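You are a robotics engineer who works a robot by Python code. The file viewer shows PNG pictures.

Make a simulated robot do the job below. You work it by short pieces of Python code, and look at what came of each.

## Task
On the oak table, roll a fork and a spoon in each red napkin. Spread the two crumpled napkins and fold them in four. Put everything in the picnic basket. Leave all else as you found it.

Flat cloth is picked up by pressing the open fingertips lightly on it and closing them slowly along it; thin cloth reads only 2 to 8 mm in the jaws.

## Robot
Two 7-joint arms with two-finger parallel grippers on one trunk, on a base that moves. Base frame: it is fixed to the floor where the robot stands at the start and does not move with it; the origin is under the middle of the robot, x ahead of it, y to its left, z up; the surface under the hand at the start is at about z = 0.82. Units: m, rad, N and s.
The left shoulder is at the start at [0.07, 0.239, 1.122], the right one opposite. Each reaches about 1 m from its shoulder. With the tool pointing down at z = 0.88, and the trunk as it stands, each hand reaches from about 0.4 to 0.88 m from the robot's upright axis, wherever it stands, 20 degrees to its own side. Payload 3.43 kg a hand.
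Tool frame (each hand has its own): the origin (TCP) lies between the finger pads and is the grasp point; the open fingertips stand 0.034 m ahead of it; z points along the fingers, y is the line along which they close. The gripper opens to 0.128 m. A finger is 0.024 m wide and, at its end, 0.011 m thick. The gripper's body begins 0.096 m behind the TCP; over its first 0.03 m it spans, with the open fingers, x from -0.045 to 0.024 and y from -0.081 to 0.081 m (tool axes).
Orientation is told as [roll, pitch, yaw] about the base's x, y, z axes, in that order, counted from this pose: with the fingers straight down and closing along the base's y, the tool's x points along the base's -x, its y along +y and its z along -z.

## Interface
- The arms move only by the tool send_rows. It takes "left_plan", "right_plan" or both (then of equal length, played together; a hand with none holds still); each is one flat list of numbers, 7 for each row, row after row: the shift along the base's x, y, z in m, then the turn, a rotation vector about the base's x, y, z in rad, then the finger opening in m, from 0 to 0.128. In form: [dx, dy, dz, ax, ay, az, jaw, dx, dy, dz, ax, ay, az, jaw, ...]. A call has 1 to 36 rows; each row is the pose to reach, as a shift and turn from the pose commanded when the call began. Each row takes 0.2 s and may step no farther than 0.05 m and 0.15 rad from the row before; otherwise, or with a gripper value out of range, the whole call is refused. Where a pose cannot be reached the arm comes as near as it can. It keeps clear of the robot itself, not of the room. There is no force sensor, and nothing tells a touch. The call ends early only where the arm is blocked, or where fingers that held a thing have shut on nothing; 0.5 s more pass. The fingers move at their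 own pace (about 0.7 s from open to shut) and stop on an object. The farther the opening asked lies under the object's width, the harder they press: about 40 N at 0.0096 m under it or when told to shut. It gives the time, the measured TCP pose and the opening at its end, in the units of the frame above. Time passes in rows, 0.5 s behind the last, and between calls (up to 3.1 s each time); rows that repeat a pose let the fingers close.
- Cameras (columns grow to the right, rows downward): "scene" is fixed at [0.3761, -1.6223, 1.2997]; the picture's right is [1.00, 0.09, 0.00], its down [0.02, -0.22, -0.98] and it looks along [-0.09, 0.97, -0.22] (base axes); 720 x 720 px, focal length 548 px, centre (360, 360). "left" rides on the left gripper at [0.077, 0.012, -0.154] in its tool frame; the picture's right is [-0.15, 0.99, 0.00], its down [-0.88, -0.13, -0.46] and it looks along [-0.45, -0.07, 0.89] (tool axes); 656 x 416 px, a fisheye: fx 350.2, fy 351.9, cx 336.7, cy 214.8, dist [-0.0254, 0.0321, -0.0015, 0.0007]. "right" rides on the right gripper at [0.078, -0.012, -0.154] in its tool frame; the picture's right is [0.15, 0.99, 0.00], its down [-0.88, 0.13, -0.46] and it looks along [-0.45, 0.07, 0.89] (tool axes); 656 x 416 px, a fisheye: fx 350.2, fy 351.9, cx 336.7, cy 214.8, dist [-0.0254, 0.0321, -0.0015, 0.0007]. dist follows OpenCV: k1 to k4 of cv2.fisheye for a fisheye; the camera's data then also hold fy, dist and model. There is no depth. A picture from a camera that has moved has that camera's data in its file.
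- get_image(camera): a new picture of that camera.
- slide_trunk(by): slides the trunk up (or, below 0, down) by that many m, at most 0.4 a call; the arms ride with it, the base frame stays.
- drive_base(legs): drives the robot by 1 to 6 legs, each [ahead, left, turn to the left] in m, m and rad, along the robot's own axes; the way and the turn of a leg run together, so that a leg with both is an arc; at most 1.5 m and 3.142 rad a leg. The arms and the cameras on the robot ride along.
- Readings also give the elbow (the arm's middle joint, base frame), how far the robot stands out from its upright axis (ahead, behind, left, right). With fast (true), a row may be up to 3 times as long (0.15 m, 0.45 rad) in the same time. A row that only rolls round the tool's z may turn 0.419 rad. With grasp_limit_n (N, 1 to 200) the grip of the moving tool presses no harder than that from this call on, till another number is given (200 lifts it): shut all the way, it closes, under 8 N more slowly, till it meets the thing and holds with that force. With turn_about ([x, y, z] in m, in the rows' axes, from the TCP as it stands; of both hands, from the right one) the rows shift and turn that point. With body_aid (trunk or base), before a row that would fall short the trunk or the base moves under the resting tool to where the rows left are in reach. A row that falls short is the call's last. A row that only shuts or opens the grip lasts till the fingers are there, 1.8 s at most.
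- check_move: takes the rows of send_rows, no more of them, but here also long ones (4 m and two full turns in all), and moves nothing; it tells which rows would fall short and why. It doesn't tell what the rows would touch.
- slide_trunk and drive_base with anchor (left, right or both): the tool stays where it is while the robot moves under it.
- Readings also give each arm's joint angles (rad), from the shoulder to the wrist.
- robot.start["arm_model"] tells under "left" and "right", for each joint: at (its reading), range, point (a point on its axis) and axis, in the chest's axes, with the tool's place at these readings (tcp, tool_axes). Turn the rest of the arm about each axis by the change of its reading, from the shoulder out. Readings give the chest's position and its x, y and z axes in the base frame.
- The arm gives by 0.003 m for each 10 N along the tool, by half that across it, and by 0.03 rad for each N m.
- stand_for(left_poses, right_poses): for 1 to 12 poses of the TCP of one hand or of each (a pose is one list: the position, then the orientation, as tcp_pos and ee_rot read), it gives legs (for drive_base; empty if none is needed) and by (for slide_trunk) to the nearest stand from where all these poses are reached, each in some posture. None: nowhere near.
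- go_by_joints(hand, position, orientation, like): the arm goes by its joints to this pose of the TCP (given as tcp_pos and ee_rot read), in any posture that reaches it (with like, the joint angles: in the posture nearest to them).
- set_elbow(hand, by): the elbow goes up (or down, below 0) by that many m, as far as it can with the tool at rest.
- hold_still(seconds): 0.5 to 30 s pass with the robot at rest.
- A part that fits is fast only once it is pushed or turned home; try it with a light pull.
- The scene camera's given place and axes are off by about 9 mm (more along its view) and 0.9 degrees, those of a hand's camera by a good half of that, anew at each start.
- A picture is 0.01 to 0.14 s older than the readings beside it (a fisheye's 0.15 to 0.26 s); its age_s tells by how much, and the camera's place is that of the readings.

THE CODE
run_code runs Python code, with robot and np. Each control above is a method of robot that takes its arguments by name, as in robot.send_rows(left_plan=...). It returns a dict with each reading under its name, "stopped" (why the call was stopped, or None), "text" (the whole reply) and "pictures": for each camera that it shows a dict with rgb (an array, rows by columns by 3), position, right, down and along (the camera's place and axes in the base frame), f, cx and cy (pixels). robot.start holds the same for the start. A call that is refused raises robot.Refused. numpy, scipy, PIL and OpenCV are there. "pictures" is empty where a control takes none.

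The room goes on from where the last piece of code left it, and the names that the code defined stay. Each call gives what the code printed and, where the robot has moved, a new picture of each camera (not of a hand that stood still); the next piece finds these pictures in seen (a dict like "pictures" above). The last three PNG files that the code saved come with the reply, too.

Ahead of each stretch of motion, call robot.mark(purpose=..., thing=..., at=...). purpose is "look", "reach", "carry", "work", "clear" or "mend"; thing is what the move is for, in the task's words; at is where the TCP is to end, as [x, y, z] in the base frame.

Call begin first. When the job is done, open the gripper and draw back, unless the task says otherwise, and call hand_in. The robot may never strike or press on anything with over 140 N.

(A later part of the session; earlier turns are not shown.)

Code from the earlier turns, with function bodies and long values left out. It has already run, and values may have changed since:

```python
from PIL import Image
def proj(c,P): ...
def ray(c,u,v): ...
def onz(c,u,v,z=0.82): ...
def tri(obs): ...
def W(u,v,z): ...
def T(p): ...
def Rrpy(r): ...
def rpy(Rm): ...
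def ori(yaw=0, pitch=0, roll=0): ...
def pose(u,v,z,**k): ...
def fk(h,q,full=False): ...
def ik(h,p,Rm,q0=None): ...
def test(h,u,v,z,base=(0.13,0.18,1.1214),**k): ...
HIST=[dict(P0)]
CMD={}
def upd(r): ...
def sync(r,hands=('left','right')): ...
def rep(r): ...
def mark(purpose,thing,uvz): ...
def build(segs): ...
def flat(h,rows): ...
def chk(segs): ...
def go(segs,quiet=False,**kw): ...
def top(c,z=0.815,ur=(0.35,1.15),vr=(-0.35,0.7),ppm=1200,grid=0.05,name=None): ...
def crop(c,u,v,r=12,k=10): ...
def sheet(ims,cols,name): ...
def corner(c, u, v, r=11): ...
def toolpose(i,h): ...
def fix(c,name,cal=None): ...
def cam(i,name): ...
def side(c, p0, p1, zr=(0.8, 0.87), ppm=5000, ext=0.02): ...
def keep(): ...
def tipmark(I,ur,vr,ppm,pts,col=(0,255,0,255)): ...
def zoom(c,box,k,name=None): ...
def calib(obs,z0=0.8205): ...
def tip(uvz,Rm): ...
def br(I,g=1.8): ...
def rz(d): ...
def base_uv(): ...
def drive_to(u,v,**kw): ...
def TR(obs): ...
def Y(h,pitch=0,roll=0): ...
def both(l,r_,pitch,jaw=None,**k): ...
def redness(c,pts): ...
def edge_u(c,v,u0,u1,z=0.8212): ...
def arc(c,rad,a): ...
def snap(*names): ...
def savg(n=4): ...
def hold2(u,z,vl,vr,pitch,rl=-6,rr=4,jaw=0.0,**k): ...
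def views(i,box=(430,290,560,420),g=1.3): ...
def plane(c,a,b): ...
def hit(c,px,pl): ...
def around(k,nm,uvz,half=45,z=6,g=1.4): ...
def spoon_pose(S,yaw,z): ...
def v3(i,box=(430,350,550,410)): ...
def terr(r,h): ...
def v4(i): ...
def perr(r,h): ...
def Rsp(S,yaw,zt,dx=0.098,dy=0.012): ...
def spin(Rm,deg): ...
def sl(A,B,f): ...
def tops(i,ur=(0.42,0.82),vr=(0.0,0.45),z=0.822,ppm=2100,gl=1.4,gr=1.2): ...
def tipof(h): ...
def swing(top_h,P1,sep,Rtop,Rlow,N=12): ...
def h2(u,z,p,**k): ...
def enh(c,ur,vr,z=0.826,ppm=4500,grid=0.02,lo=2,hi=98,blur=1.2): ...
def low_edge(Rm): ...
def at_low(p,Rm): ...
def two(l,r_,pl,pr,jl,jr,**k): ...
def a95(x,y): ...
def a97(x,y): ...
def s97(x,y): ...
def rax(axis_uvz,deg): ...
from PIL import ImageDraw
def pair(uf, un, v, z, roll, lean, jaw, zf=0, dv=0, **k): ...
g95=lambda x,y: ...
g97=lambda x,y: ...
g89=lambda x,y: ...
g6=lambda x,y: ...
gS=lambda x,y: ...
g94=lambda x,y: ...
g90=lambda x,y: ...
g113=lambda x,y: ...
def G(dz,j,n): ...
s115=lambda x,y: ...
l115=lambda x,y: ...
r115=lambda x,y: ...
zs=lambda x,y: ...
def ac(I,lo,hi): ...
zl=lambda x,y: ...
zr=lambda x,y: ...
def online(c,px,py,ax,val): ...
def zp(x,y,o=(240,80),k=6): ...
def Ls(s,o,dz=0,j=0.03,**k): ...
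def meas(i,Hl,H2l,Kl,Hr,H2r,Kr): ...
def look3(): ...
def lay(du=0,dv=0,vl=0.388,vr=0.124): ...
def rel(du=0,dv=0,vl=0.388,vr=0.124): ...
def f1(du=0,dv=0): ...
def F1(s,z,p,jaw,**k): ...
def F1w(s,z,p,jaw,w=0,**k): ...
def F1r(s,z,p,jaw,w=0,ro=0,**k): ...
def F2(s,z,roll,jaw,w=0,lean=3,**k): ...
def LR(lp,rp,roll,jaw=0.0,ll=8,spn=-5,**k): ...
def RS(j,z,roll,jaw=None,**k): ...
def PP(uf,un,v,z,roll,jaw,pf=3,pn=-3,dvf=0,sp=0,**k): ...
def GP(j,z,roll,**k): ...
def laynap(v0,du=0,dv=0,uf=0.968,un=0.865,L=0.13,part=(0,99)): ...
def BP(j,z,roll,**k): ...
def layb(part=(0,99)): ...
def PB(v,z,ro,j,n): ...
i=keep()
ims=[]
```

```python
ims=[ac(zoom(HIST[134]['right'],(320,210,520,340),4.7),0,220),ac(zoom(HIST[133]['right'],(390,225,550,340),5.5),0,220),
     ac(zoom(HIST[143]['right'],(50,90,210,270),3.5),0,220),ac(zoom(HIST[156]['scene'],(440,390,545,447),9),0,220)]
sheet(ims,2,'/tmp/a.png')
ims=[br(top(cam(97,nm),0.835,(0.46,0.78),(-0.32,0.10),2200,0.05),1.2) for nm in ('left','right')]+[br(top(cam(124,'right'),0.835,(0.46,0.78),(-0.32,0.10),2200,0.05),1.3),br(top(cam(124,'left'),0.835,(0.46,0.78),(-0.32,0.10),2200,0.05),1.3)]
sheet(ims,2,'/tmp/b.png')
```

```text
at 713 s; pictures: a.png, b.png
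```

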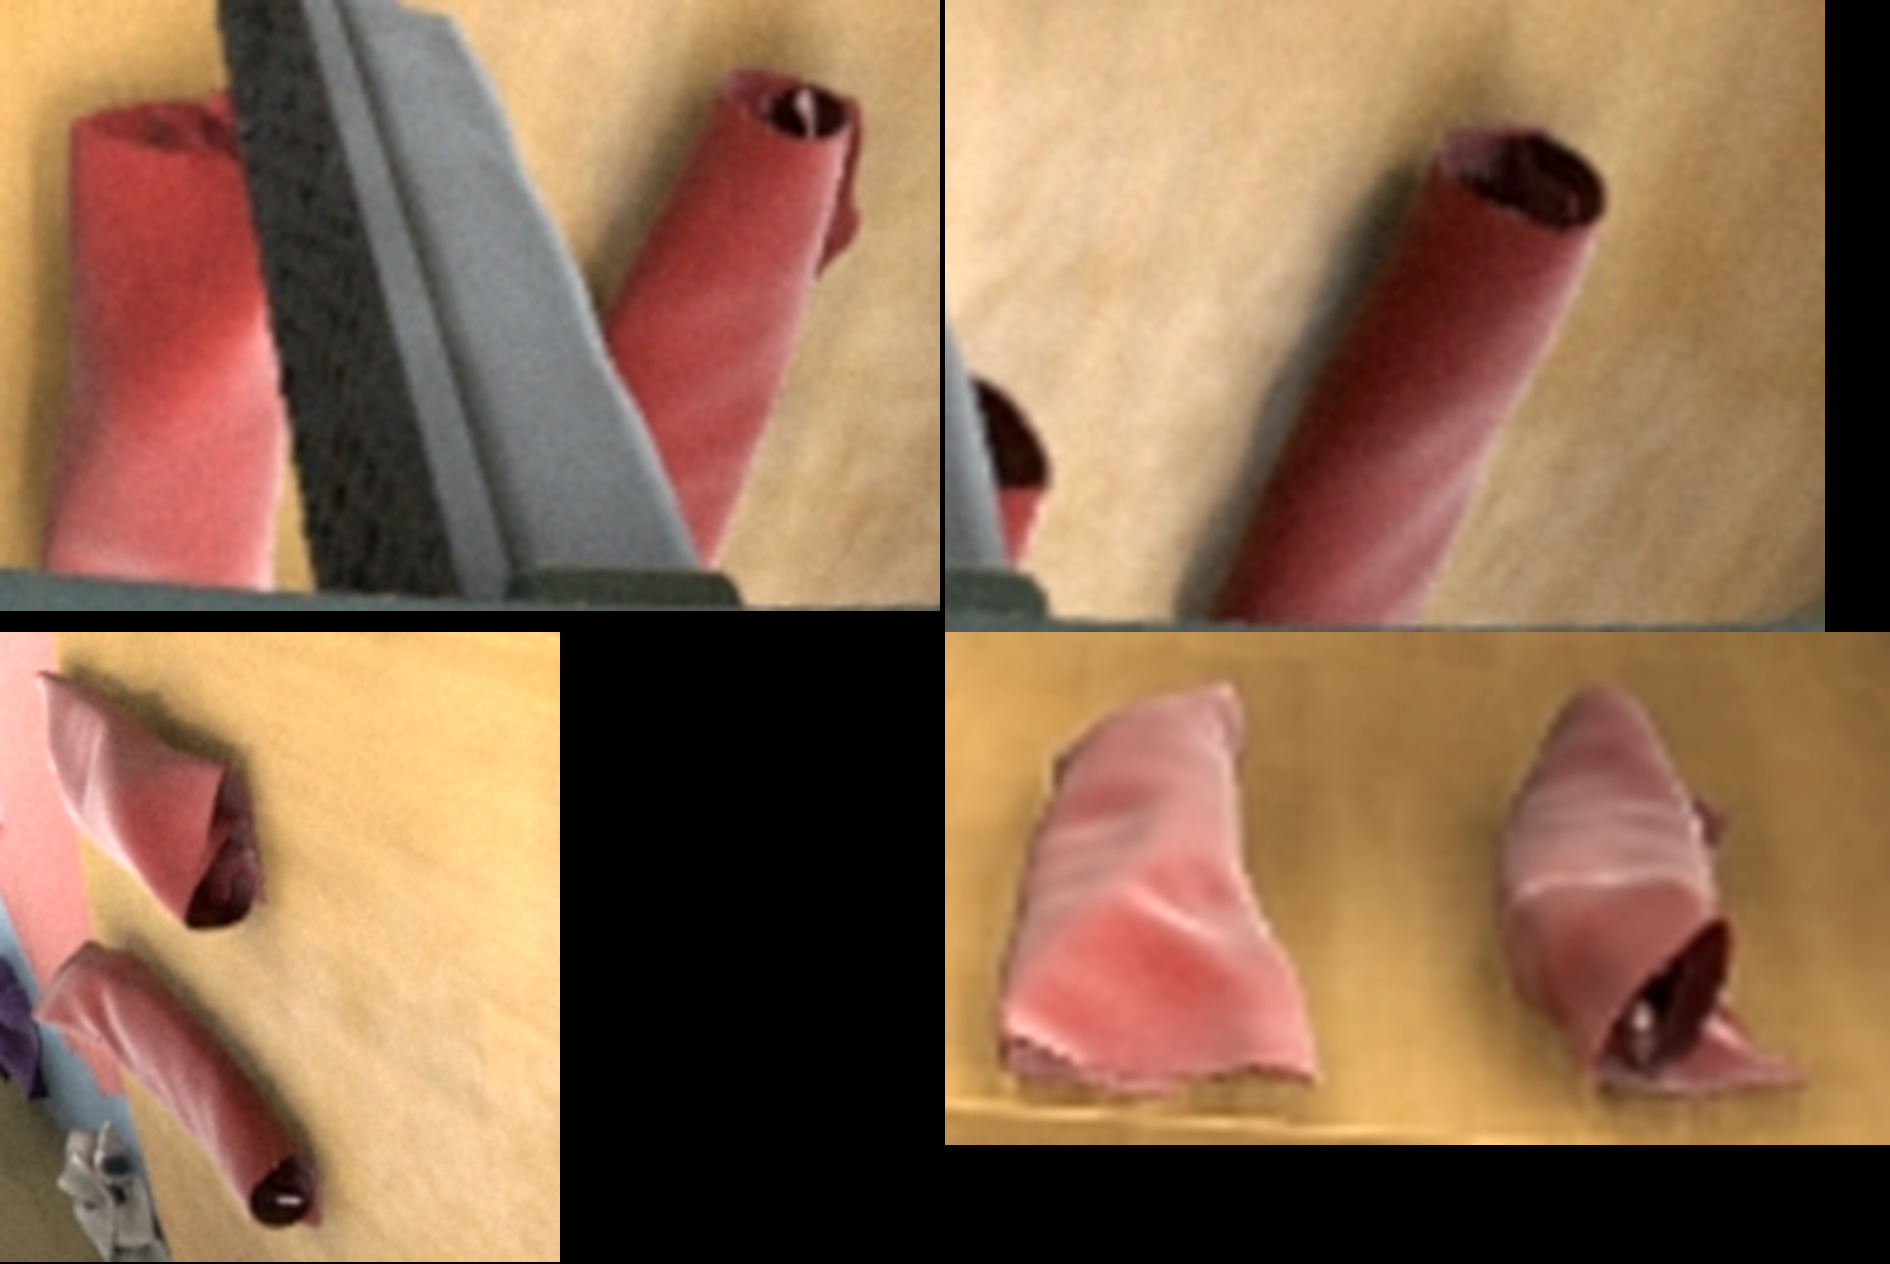

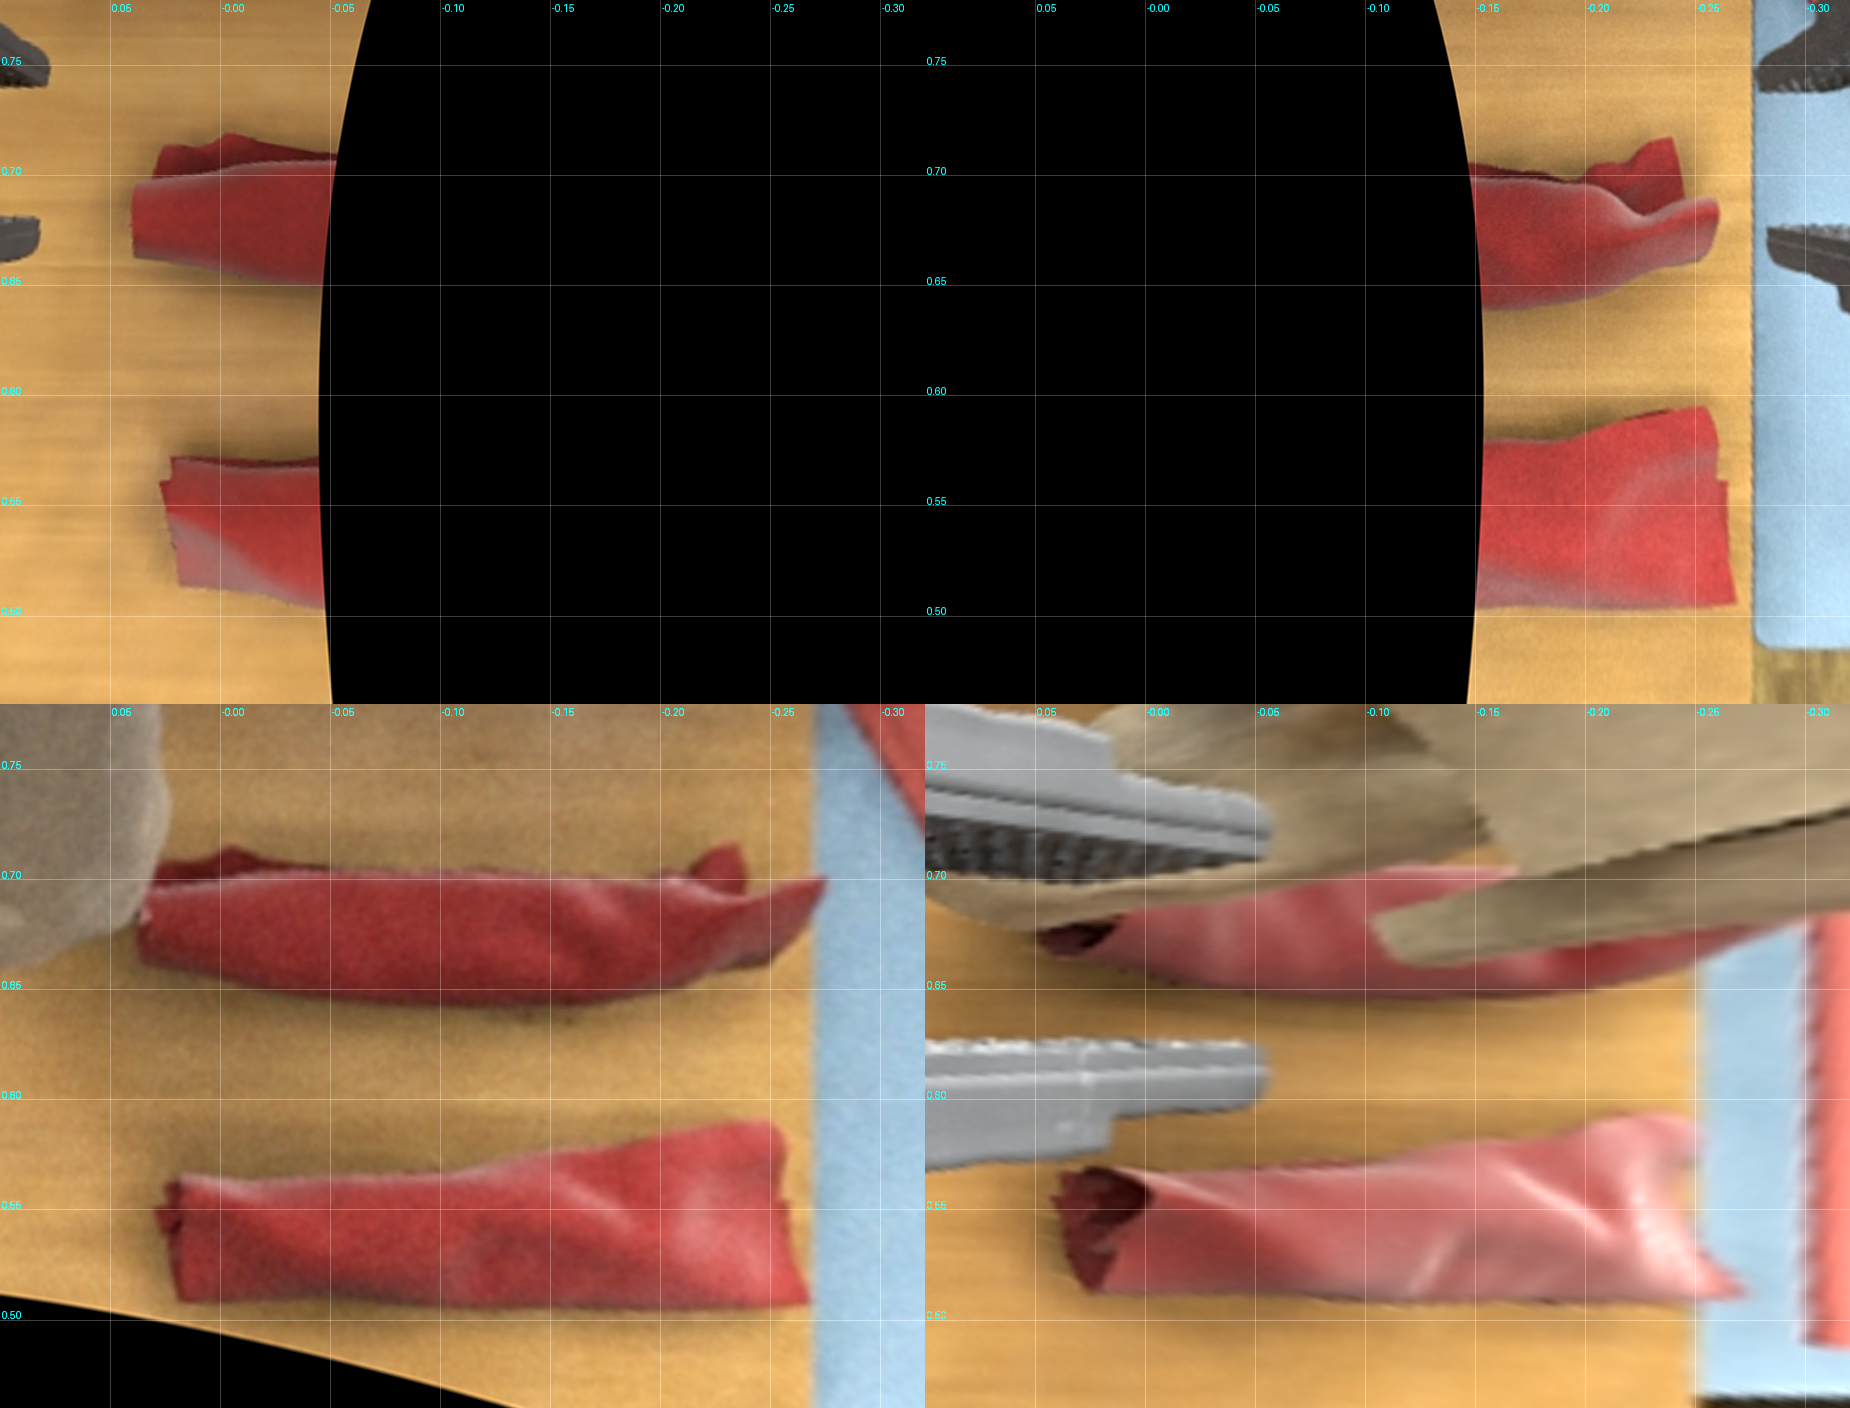

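```python
print(TR([(cam(134,'right'),491.5,233.4),(cam(143,'right'),132.3,252.3)]))
mark('reach','far red roll',tip((0.685,0.018,0.819),Y('left')))
r=drive_to(0.09,-0.11)
if not r['stopped']:
    a,b=ori(yaw=150,pitch=-3),ori(yaw=-30,pitch=-5)
    segs=[dict(left=(tip((0.745,0.02,0.95),a),a,0.076),right=(tip((0.665,-0.20,0.95),b),b,0.076),n=4),both((0.686,0.018,0.895),(0.686,-0.233,0.895),0,0.076,n=4)]
    r=chk(segs)
    if 'every row' in r['text']: r=go(segs)
```

```text
(array([0.6884, 0.0303, 0.8349]), [[0.1, -0.0], [-0.0, -0.1]])
t 715.7 stopped: None
left uvz [ 0.7588 -0.0521  0.9952] err mm [0. 0. 0.] rot err [0. 0. 0.] jaw 0.0604 q [ 1.77  0.3  -1.91  1.55 -1.49  1.25  1.22]
right uvz [ 0.652  -0.0528  0.9941] err mm [0. 0. 0.] rot err [0. 0. 0.] jaw 0.0604 q [ 1.75  0.17 -1.83  1.83 -1.67  1.33 -1.45]
base (array([ 0.09059647, -0.10594716]), -0.114)
12 rows: every row is in reach
t 718.7 stopped: None
left uvz [0.6867 0.0184 0.9284] err mm [ 0.7  0.4 -0.6] rot err [-0.    -0.002 -0.   ] jaw 0.0756 q [ 1.67  0.48 -1.93  1.77 -1.55  1.24 -0.32]
right uvz [ 0.6869 -0.2327  0.9289] err mm [ 0.9  0.3 -0.1] rot err [-0.002  0.005  0.003] jaw 0.0766 q [ 1.64  0.54 -1.88  1.79 -1.57  1.29 -0.31]
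at 719 s; pictures: scene, right, left
```

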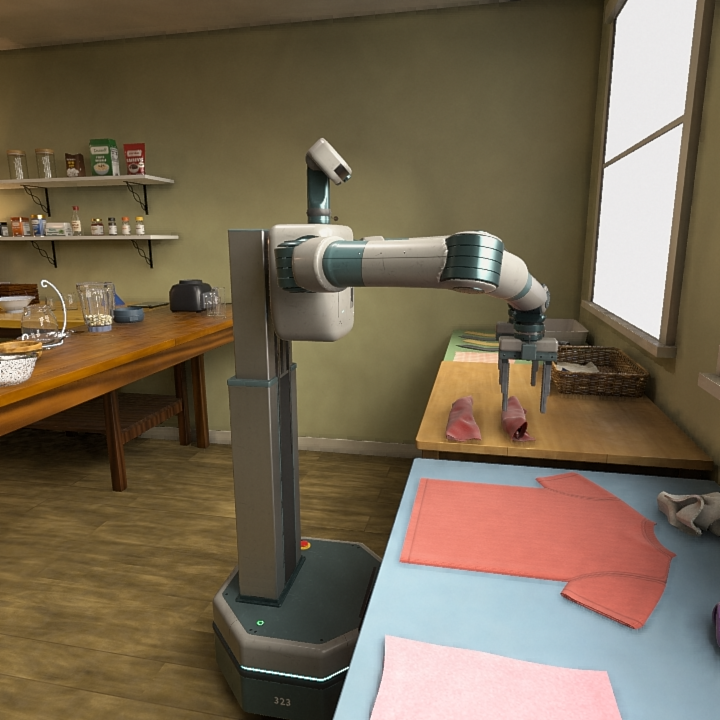

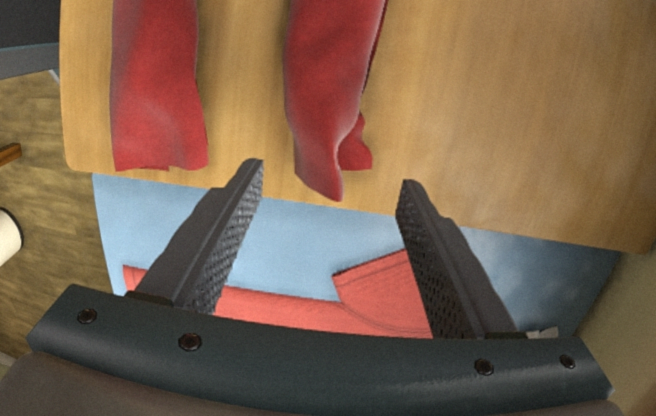

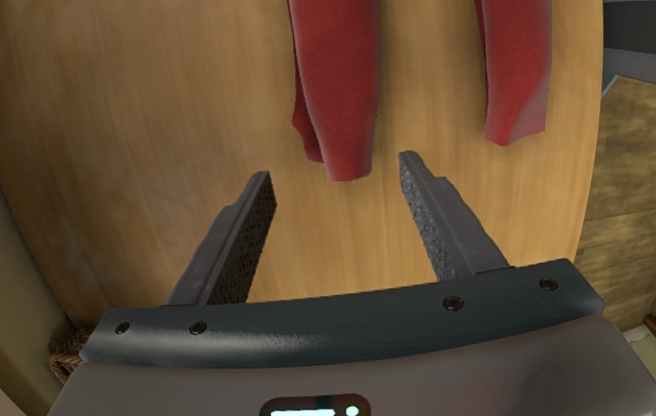

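```python
snap('left','right','scene'); i=keep(); print(i)
sheet([br(top(cam(i,'left'),0.826,(0.62,0.76),(-0.06,0.08),6500,0.02),1.3),br(top(cam(i,'right'),0.826,(0.62,0.76),(-0.29,-0.15),6500,0.02),1.3)],2,'/tmp/b.png')
br(zoom(HIST[i]['scene'],(480,370,560,450),12),1.3).save('/tmp/e.png')
```

```text
157
at 719 s; pictures: b.png, e.png
```

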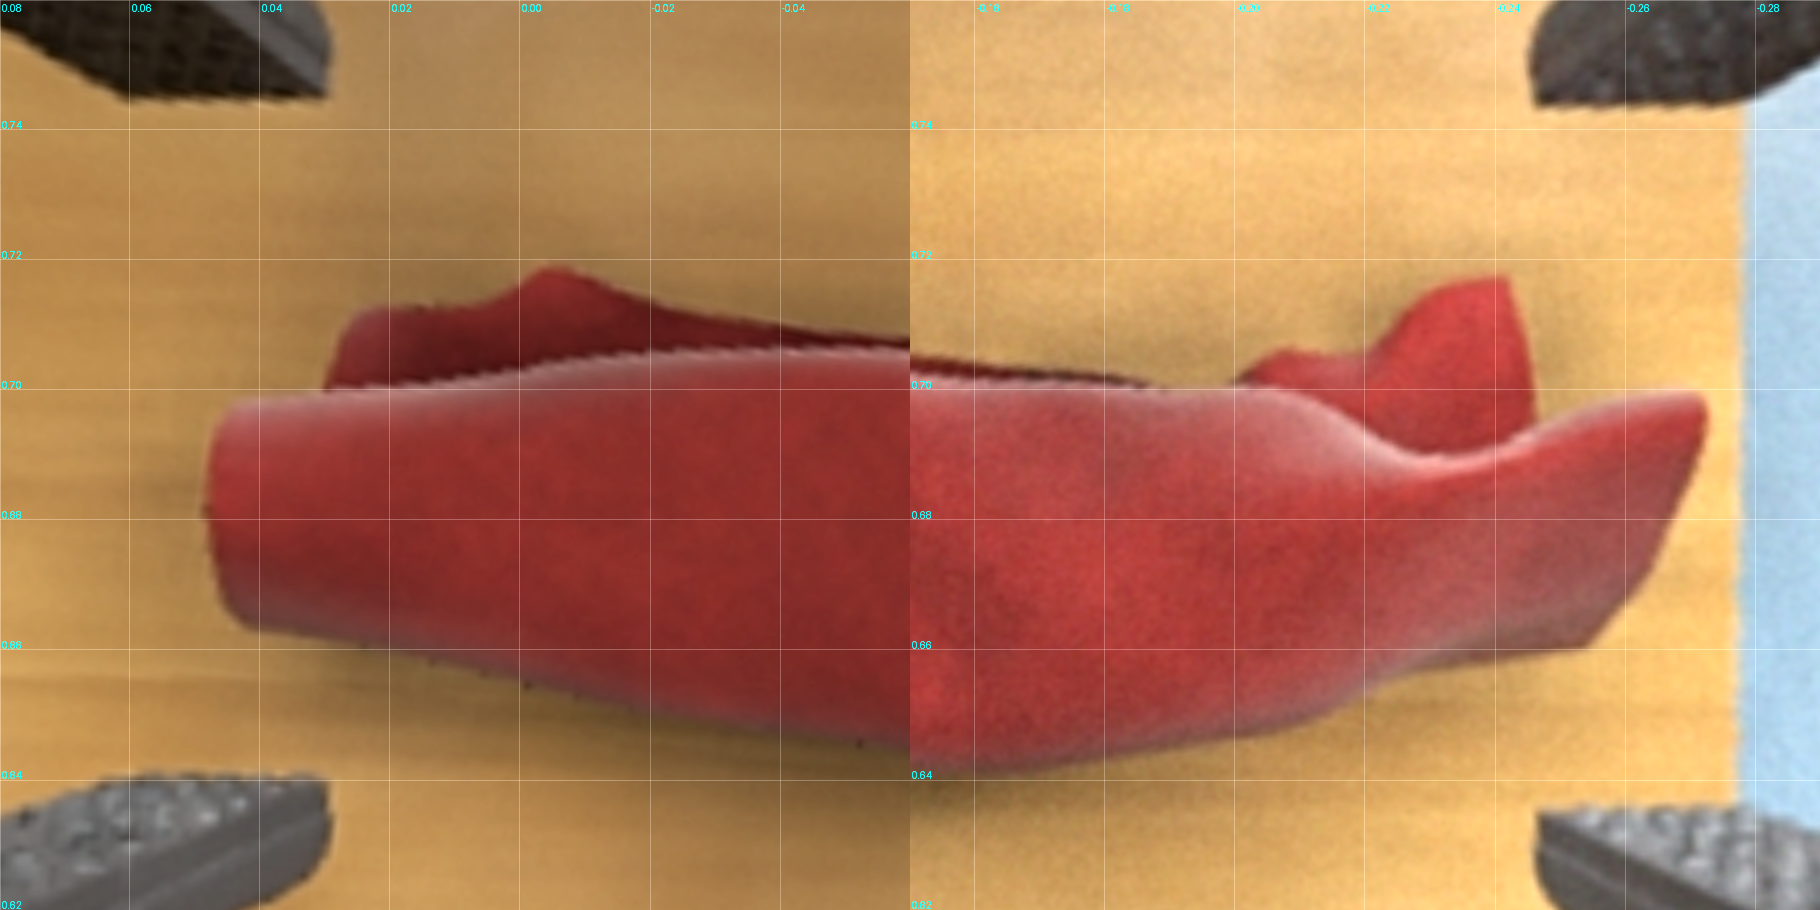

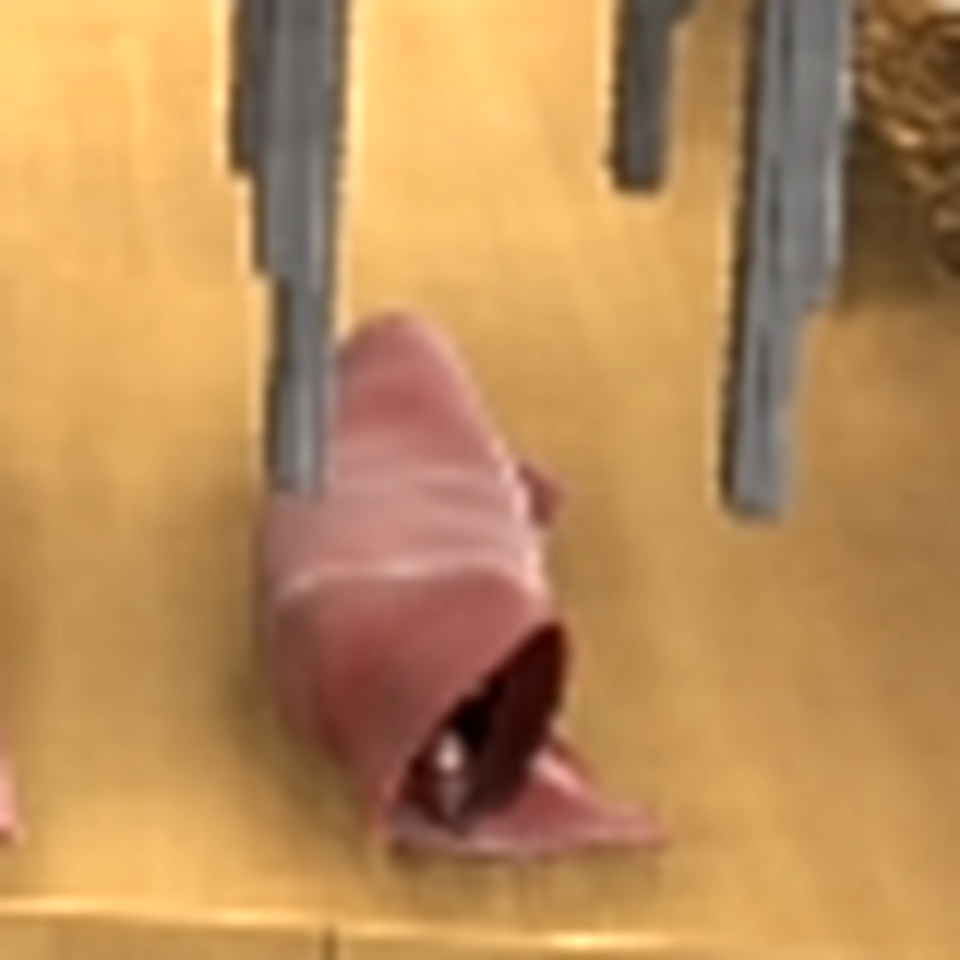

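```python
ims=[]
for k in (86,92,93):
    for nm in ('left','right'):
        I=br(top(cam(k,nm),0.826,(0.42,0.76),(0.02,0.42),1550,0.05),1.3); ImageDraw.Draw(I).text((30,15),str(k)+nm,fill=(255,255,0)); ims.append(I)
sheet(ims,3,'/tmp/b.png')
ims=[]
for k,nm,box in ((134,'right',(465,215,515,255)),(143,'right',(110,230,160,270)),(124,'left',(305,175,355,215)),(140,'right',(0,320,50,360)),(128,'left',(305,265,365,313)),(127,'left',(285,265,345,313))):
    ims.append(ac(zoom(HIST[k][nm],box,600/(box[2]-box[0])),0,200))
sheet(ims,3,'/tmp/a.png')
```

```text
at 719 s; pictures: b.png, a.png
```

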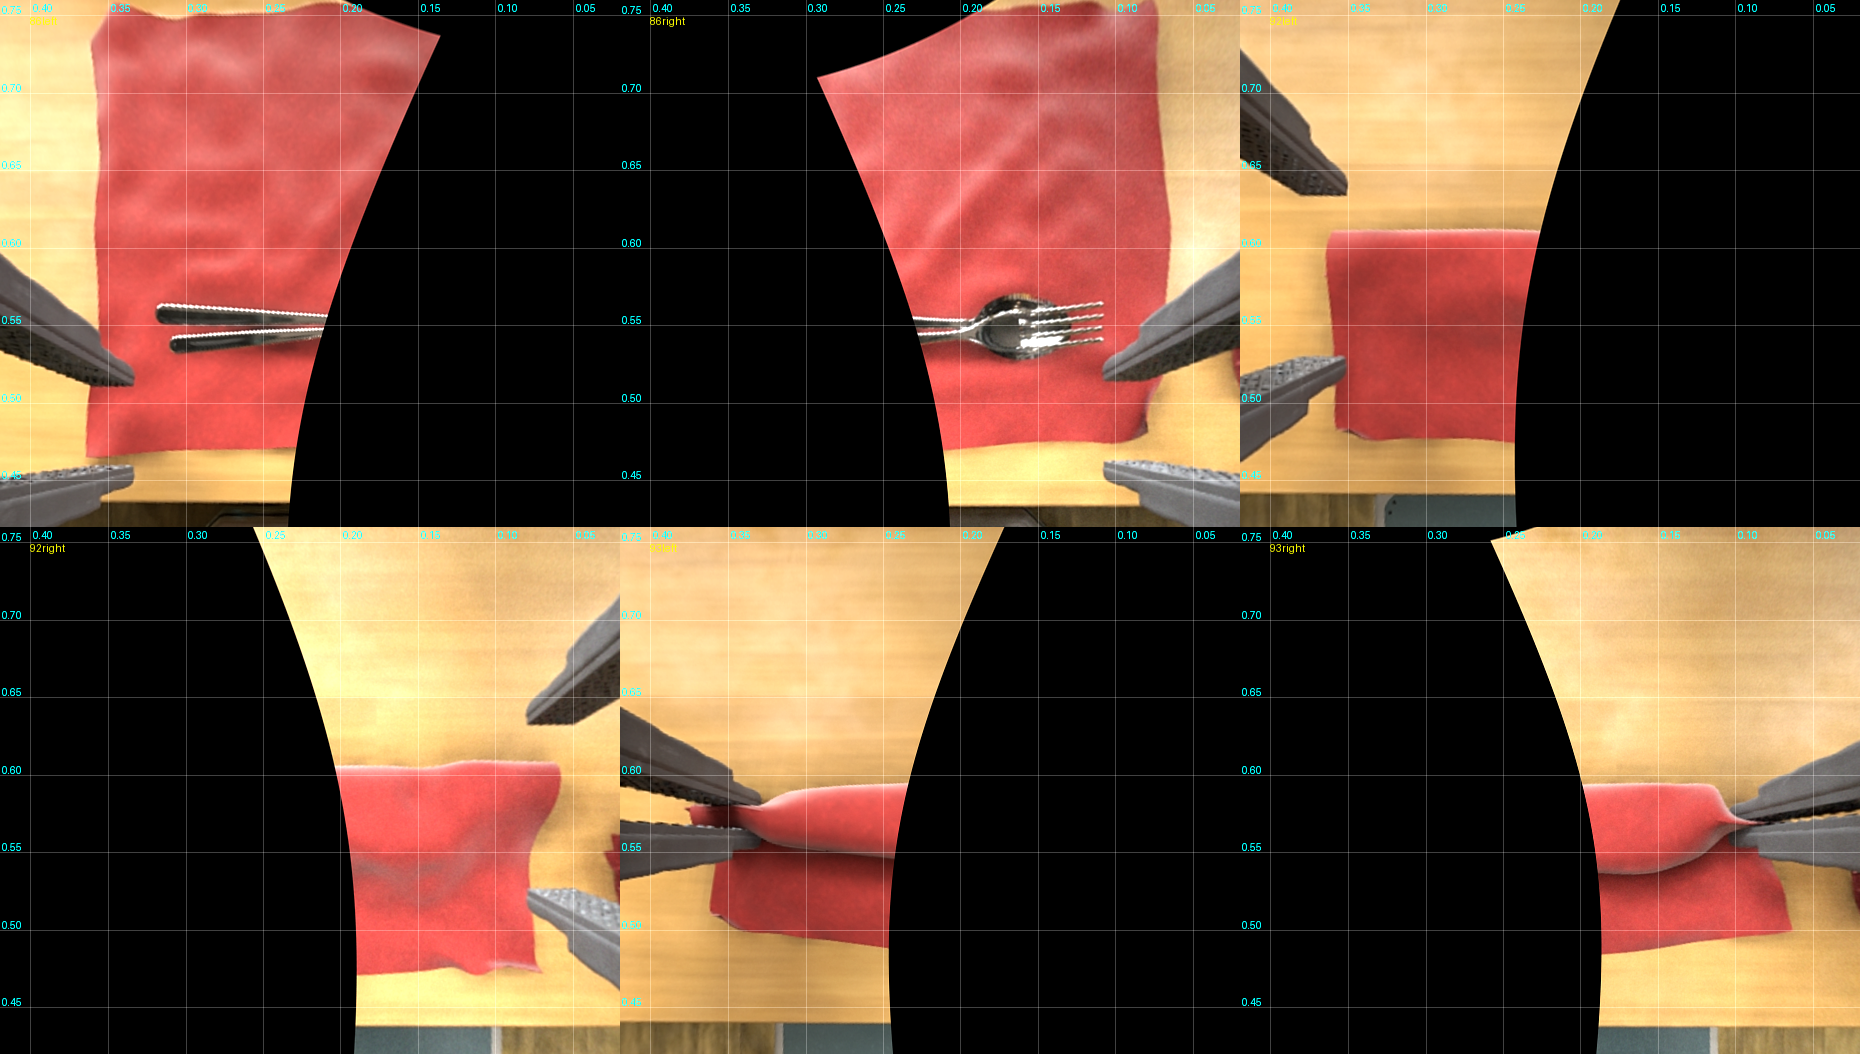

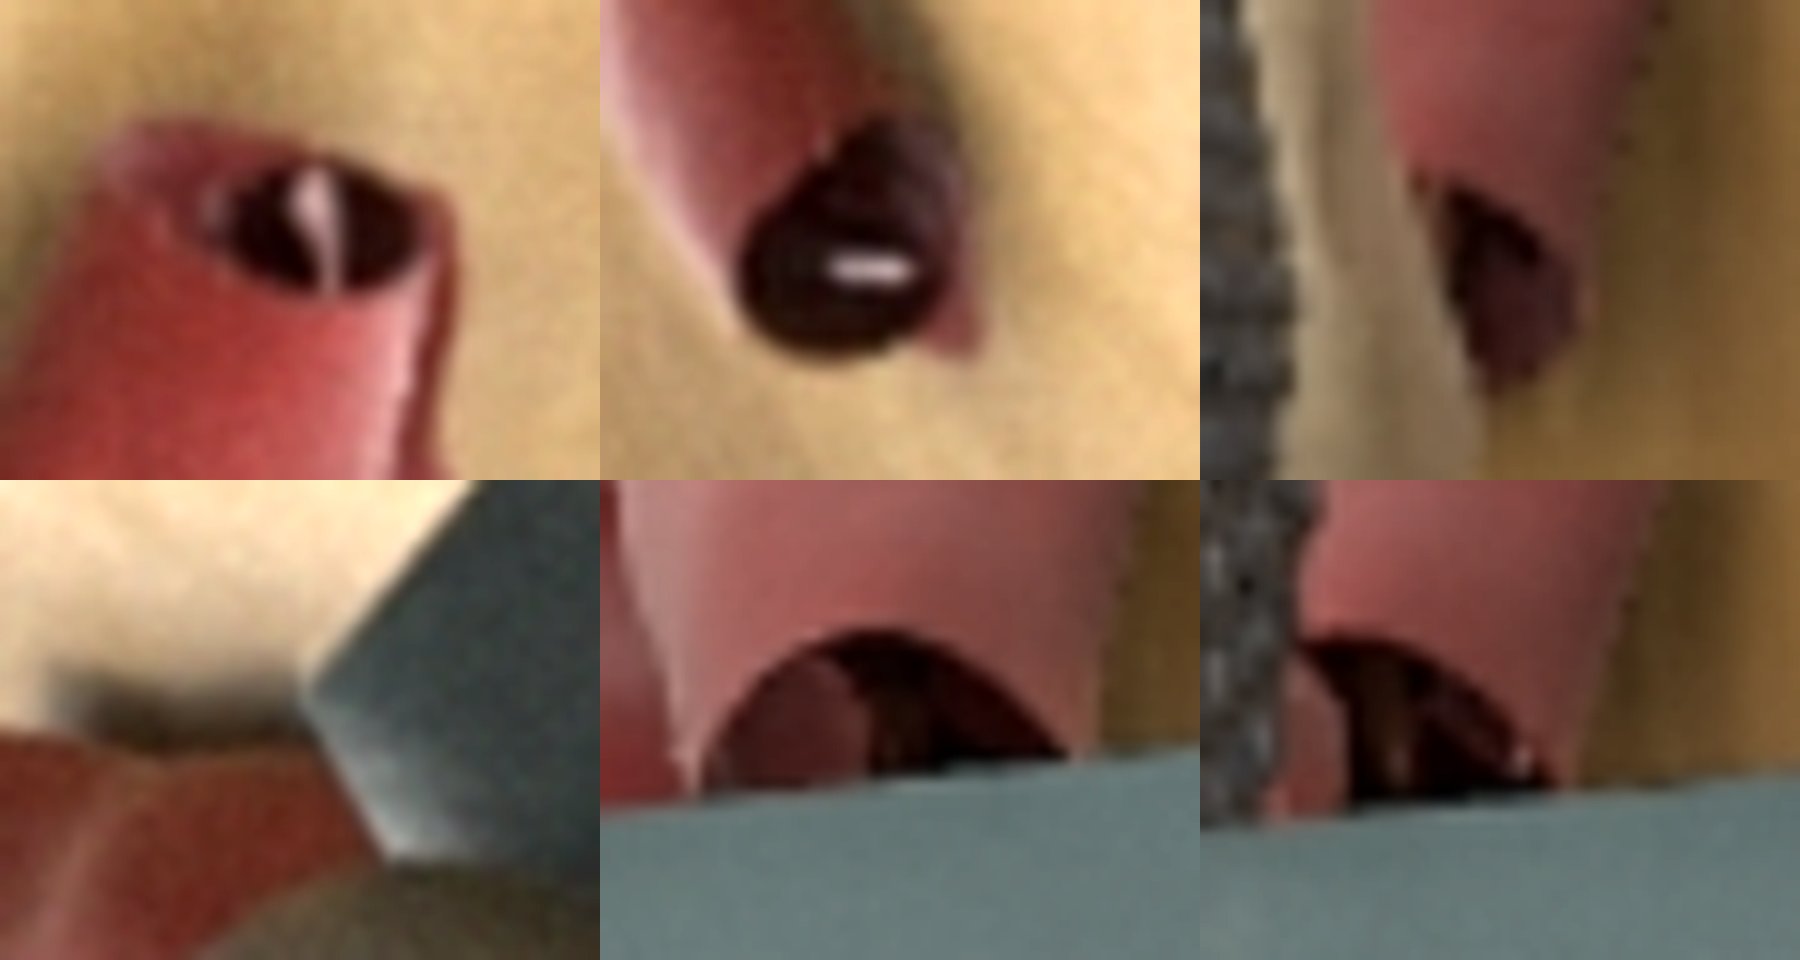

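```python
l0,r0=(0.685,0.021),(0.685,-0.237)
segs=[both((*l0,0.8192),(*r0,0.8192),0,0.076,n=4),both((*l0,0.8192),(*r0,0.8192),0,0.0,n=11),both((*l0,0.8192),(*r0,0.8192),0,0.0,n=2),both((*l0,0.85),(*r0,0.85),0,0.0,n=3)]
r=go(segs,grasp_limit_n=25)
```

```text
STOPPED clock: 734.2
left_tcp_pos: [0.6821, -0.0658, 0.8536]
left_ee_rot: [0.003, 0.0, 1.445]
left_grip_width: 0.0112
left_joint angles: [1.555, 0.461, -1.967, 1.71, -1.648, 1.173, -0.318]
left_elbow: [0.587, 0.232, 1.225]
right_tcp_pos: [0.6498, -0.3221, 0.8536]
right_ee_rot: [-0.004, -0.002, -1.696]
right_grip_width: 0.0116
right_joint angles: [1.52, 0.525, -1.918, 1.738, -1.682, 1.213, -0.314]
right_elbow: [0.483, -0.591, 1.214]
left joints allow a turn about the tool's z of: [2.618, -3.316]
right joints allow a turn about the tool's z of: [3.316, -2.618]
trunk travel left (down, up): [-0.725, 0.215]
robot x, y, heading: [0.0764, -0.1167, -0.114]
stands out: [0.66, 0.3, 0.48, 0.51]
chest position: [0.0837, -0.1167, 1.2441]
chest axes: [[0.9938, -0.1112, -0.0046], [0.1112, 0.9938, 0.0], [0.0046, -0.0005, 1.0]]
stopped in row 14 (left hand): the held thing left the tool; the commanded pose is now the measured one
t 734.2 stopped: stopped in row 14 (left hand): the held thing left the tool; the commanded pose is now the measured one
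left uvz [0.6849 0.0214 0.8536] err mm [ -0.1   0.4 -30.4] rot err [-0.     0.003  0.002] jaw 0.0112 q [ 1.56  0.46 -1.97  1.71 -1.65  1.17 -0.32]
right uvz [ 0.6855 -0.2369  0.8536] err mm [  0.5   0.1 -30.4] rot err [-0.002  0.004  0.002] jaw 0.0116 q [ 1.52  0.52 -1.92  1.74 -1.68  1.21 -0.31]
at 734 s; pictures: scene, right, left
```

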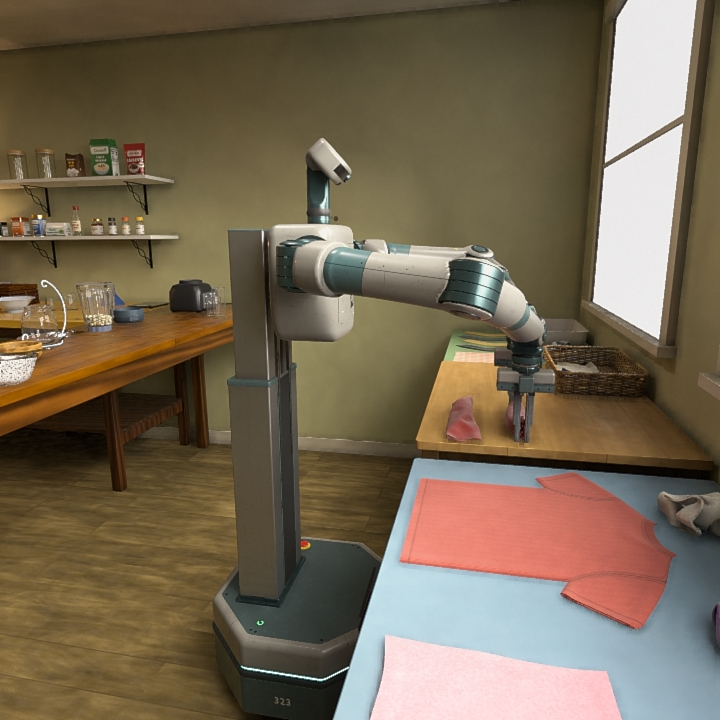

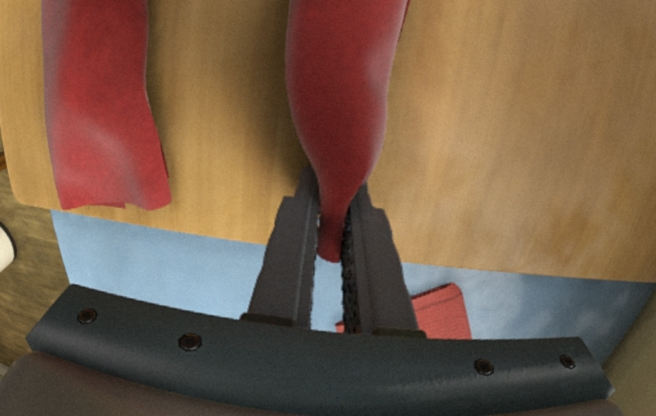

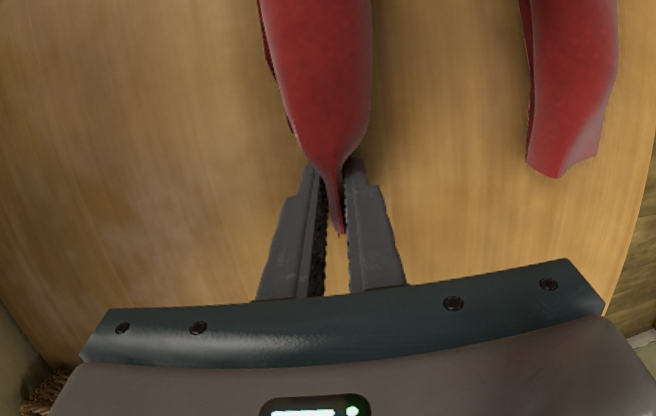

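```python
snap('left','right','scene'); i=keep(); print(i)
sheet([br(zoom(HIST[i]['left'],(220,0,450,300),3.2),1.5),br(zoom(HIST[i]['right'],(220,0,450,300),3.2),1.3)],2,'/tmp/c.png')
br(zoom(HIST[i]['scene'],(480,370,560,450),12),1.4).save('/tmp/e.png')
```

```text
158
at 737 s; pictures: c.png, e.png
```

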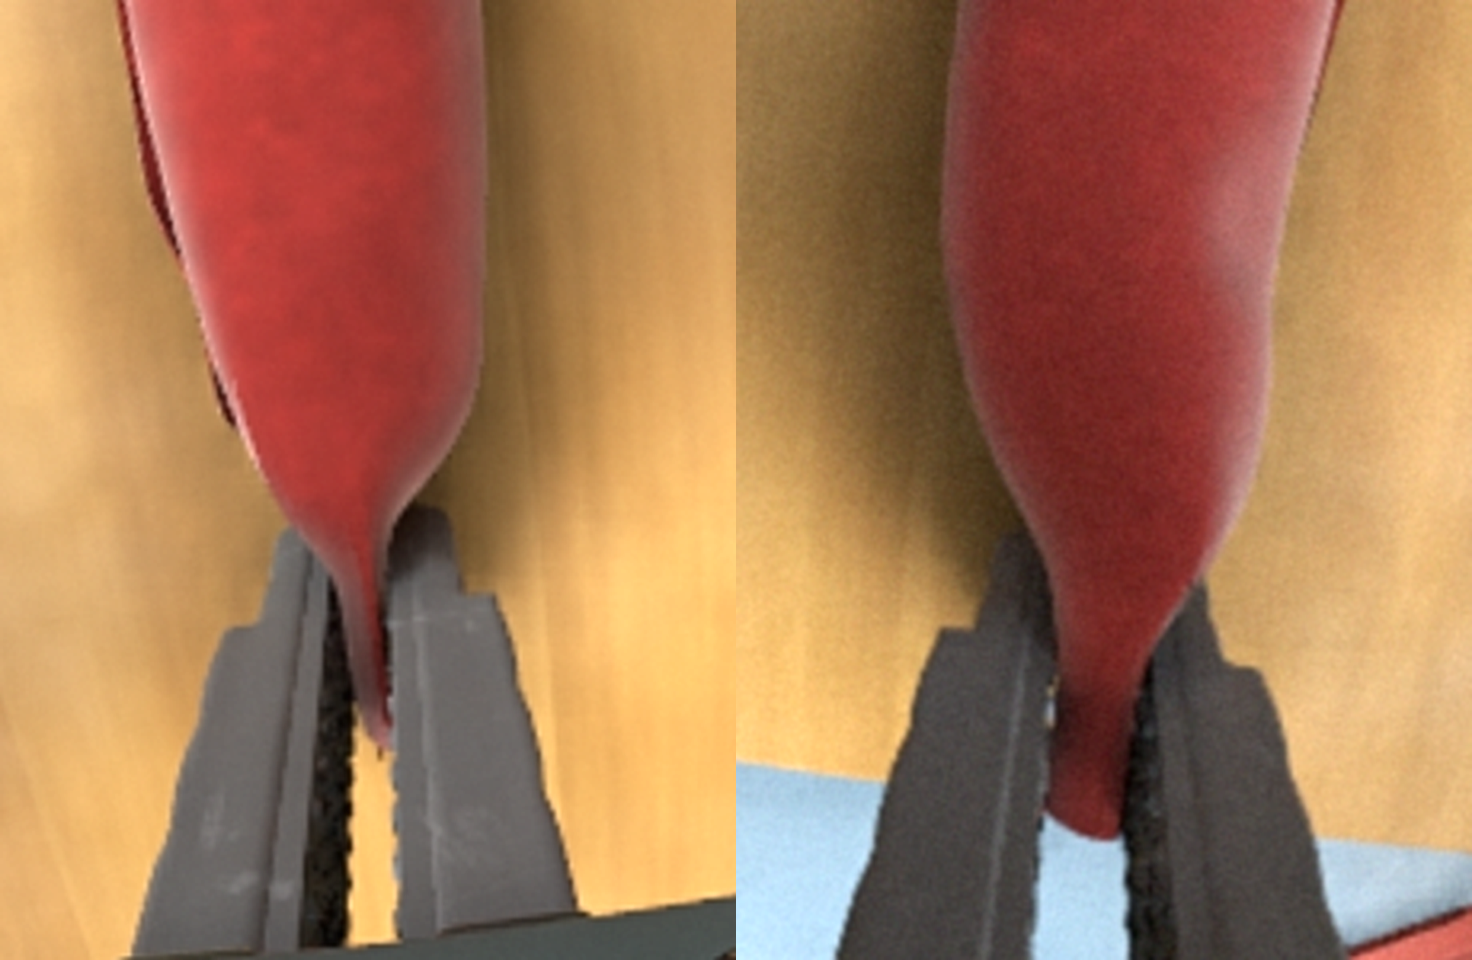

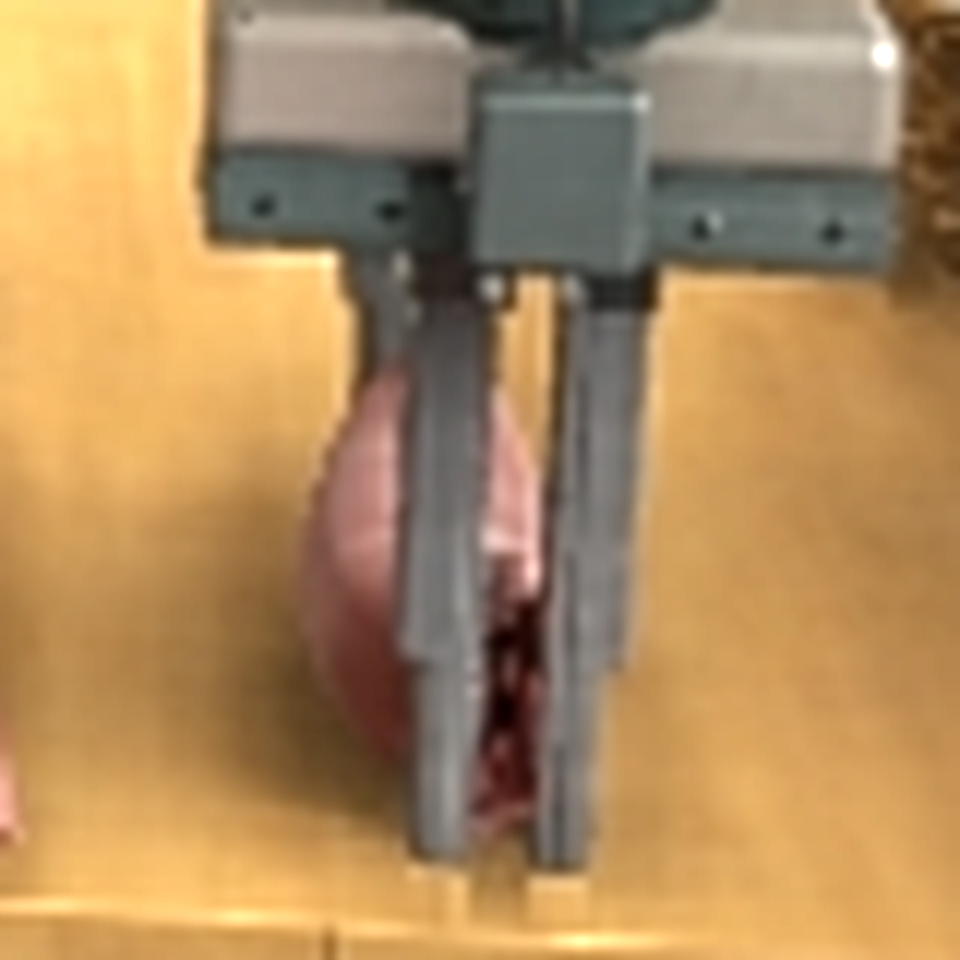

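```python
sync(r)
CMD['left'][2]=0.0; CMD['right'][2]=0.0
segs=[both((*l0,0.823),(*r0,0.823),0,0.0,n=2),both((*l0,0.832),(*r0,0.832),0,0.0,n=3),both((*l0,0.855),(*r0,0.855),0,0.0,n=3)]
r=go(segs,grasp_limit_n=200)
if r['stopped']: sync(r); CMD['left'][2]=0.0; CMD['right'][2]=0.0
```

```text
t 743.4 stopped: None
left uvz [0.6857 0.0212 0.8891] err mm [0.7 0.2 0.1] rot err [-0.     0.003  0.002] jaw 0.0076 q [ 1.6   0.48 -1.94  1.74 -1.6   1.22 -0.32]
right uvz [ 0.6861 -0.2364  0.8887] err mm [ 1.1  0.6 -0.3] rot err [ 0.    -0.004  0.002] jaw 0.0099 q [ 1.57  0.54 -1.89  1.78 -1.65  1.25 -0.31]
at 743 s; pictures: scene, right, left
```

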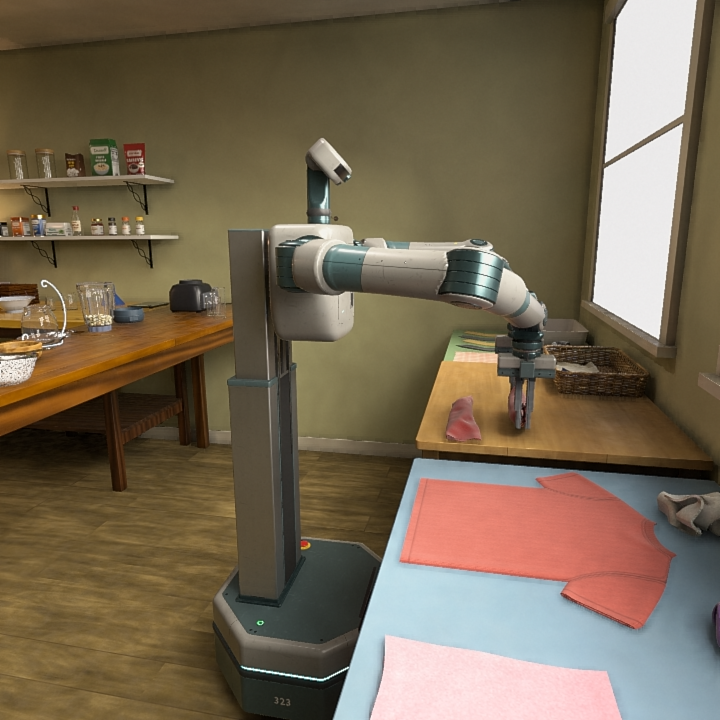

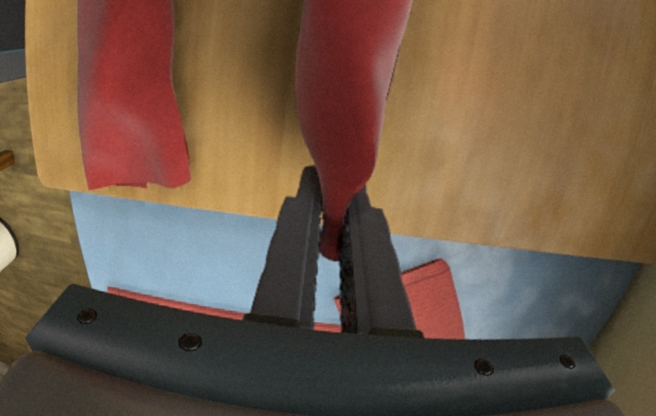

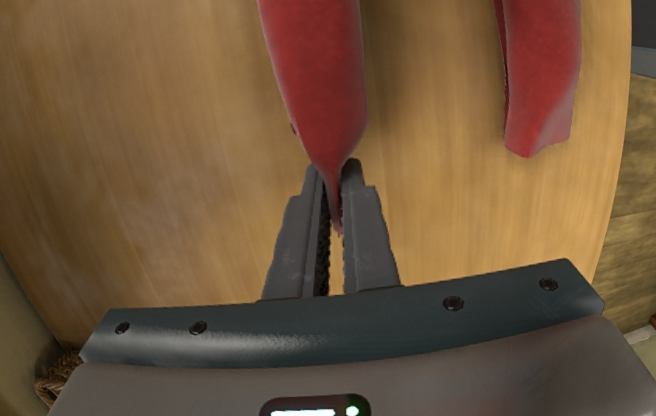

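```python
snap('left','right','scene'); i=keep(); print(i)
sheet([br(zoom(HIST[i]['left'],(220,0,450,300),3.2),1.5),br(zoom(HIST[i]['right'],(220,0,450,300),3.2),1.3)],2,'/tmp/c.png')
br(zoom(HIST[i]['scene'],(480,370,560,450),12),1.4).save('/tmp/e.png')
```

```text
159
at 746 s; pictures: c.png, e.png
```

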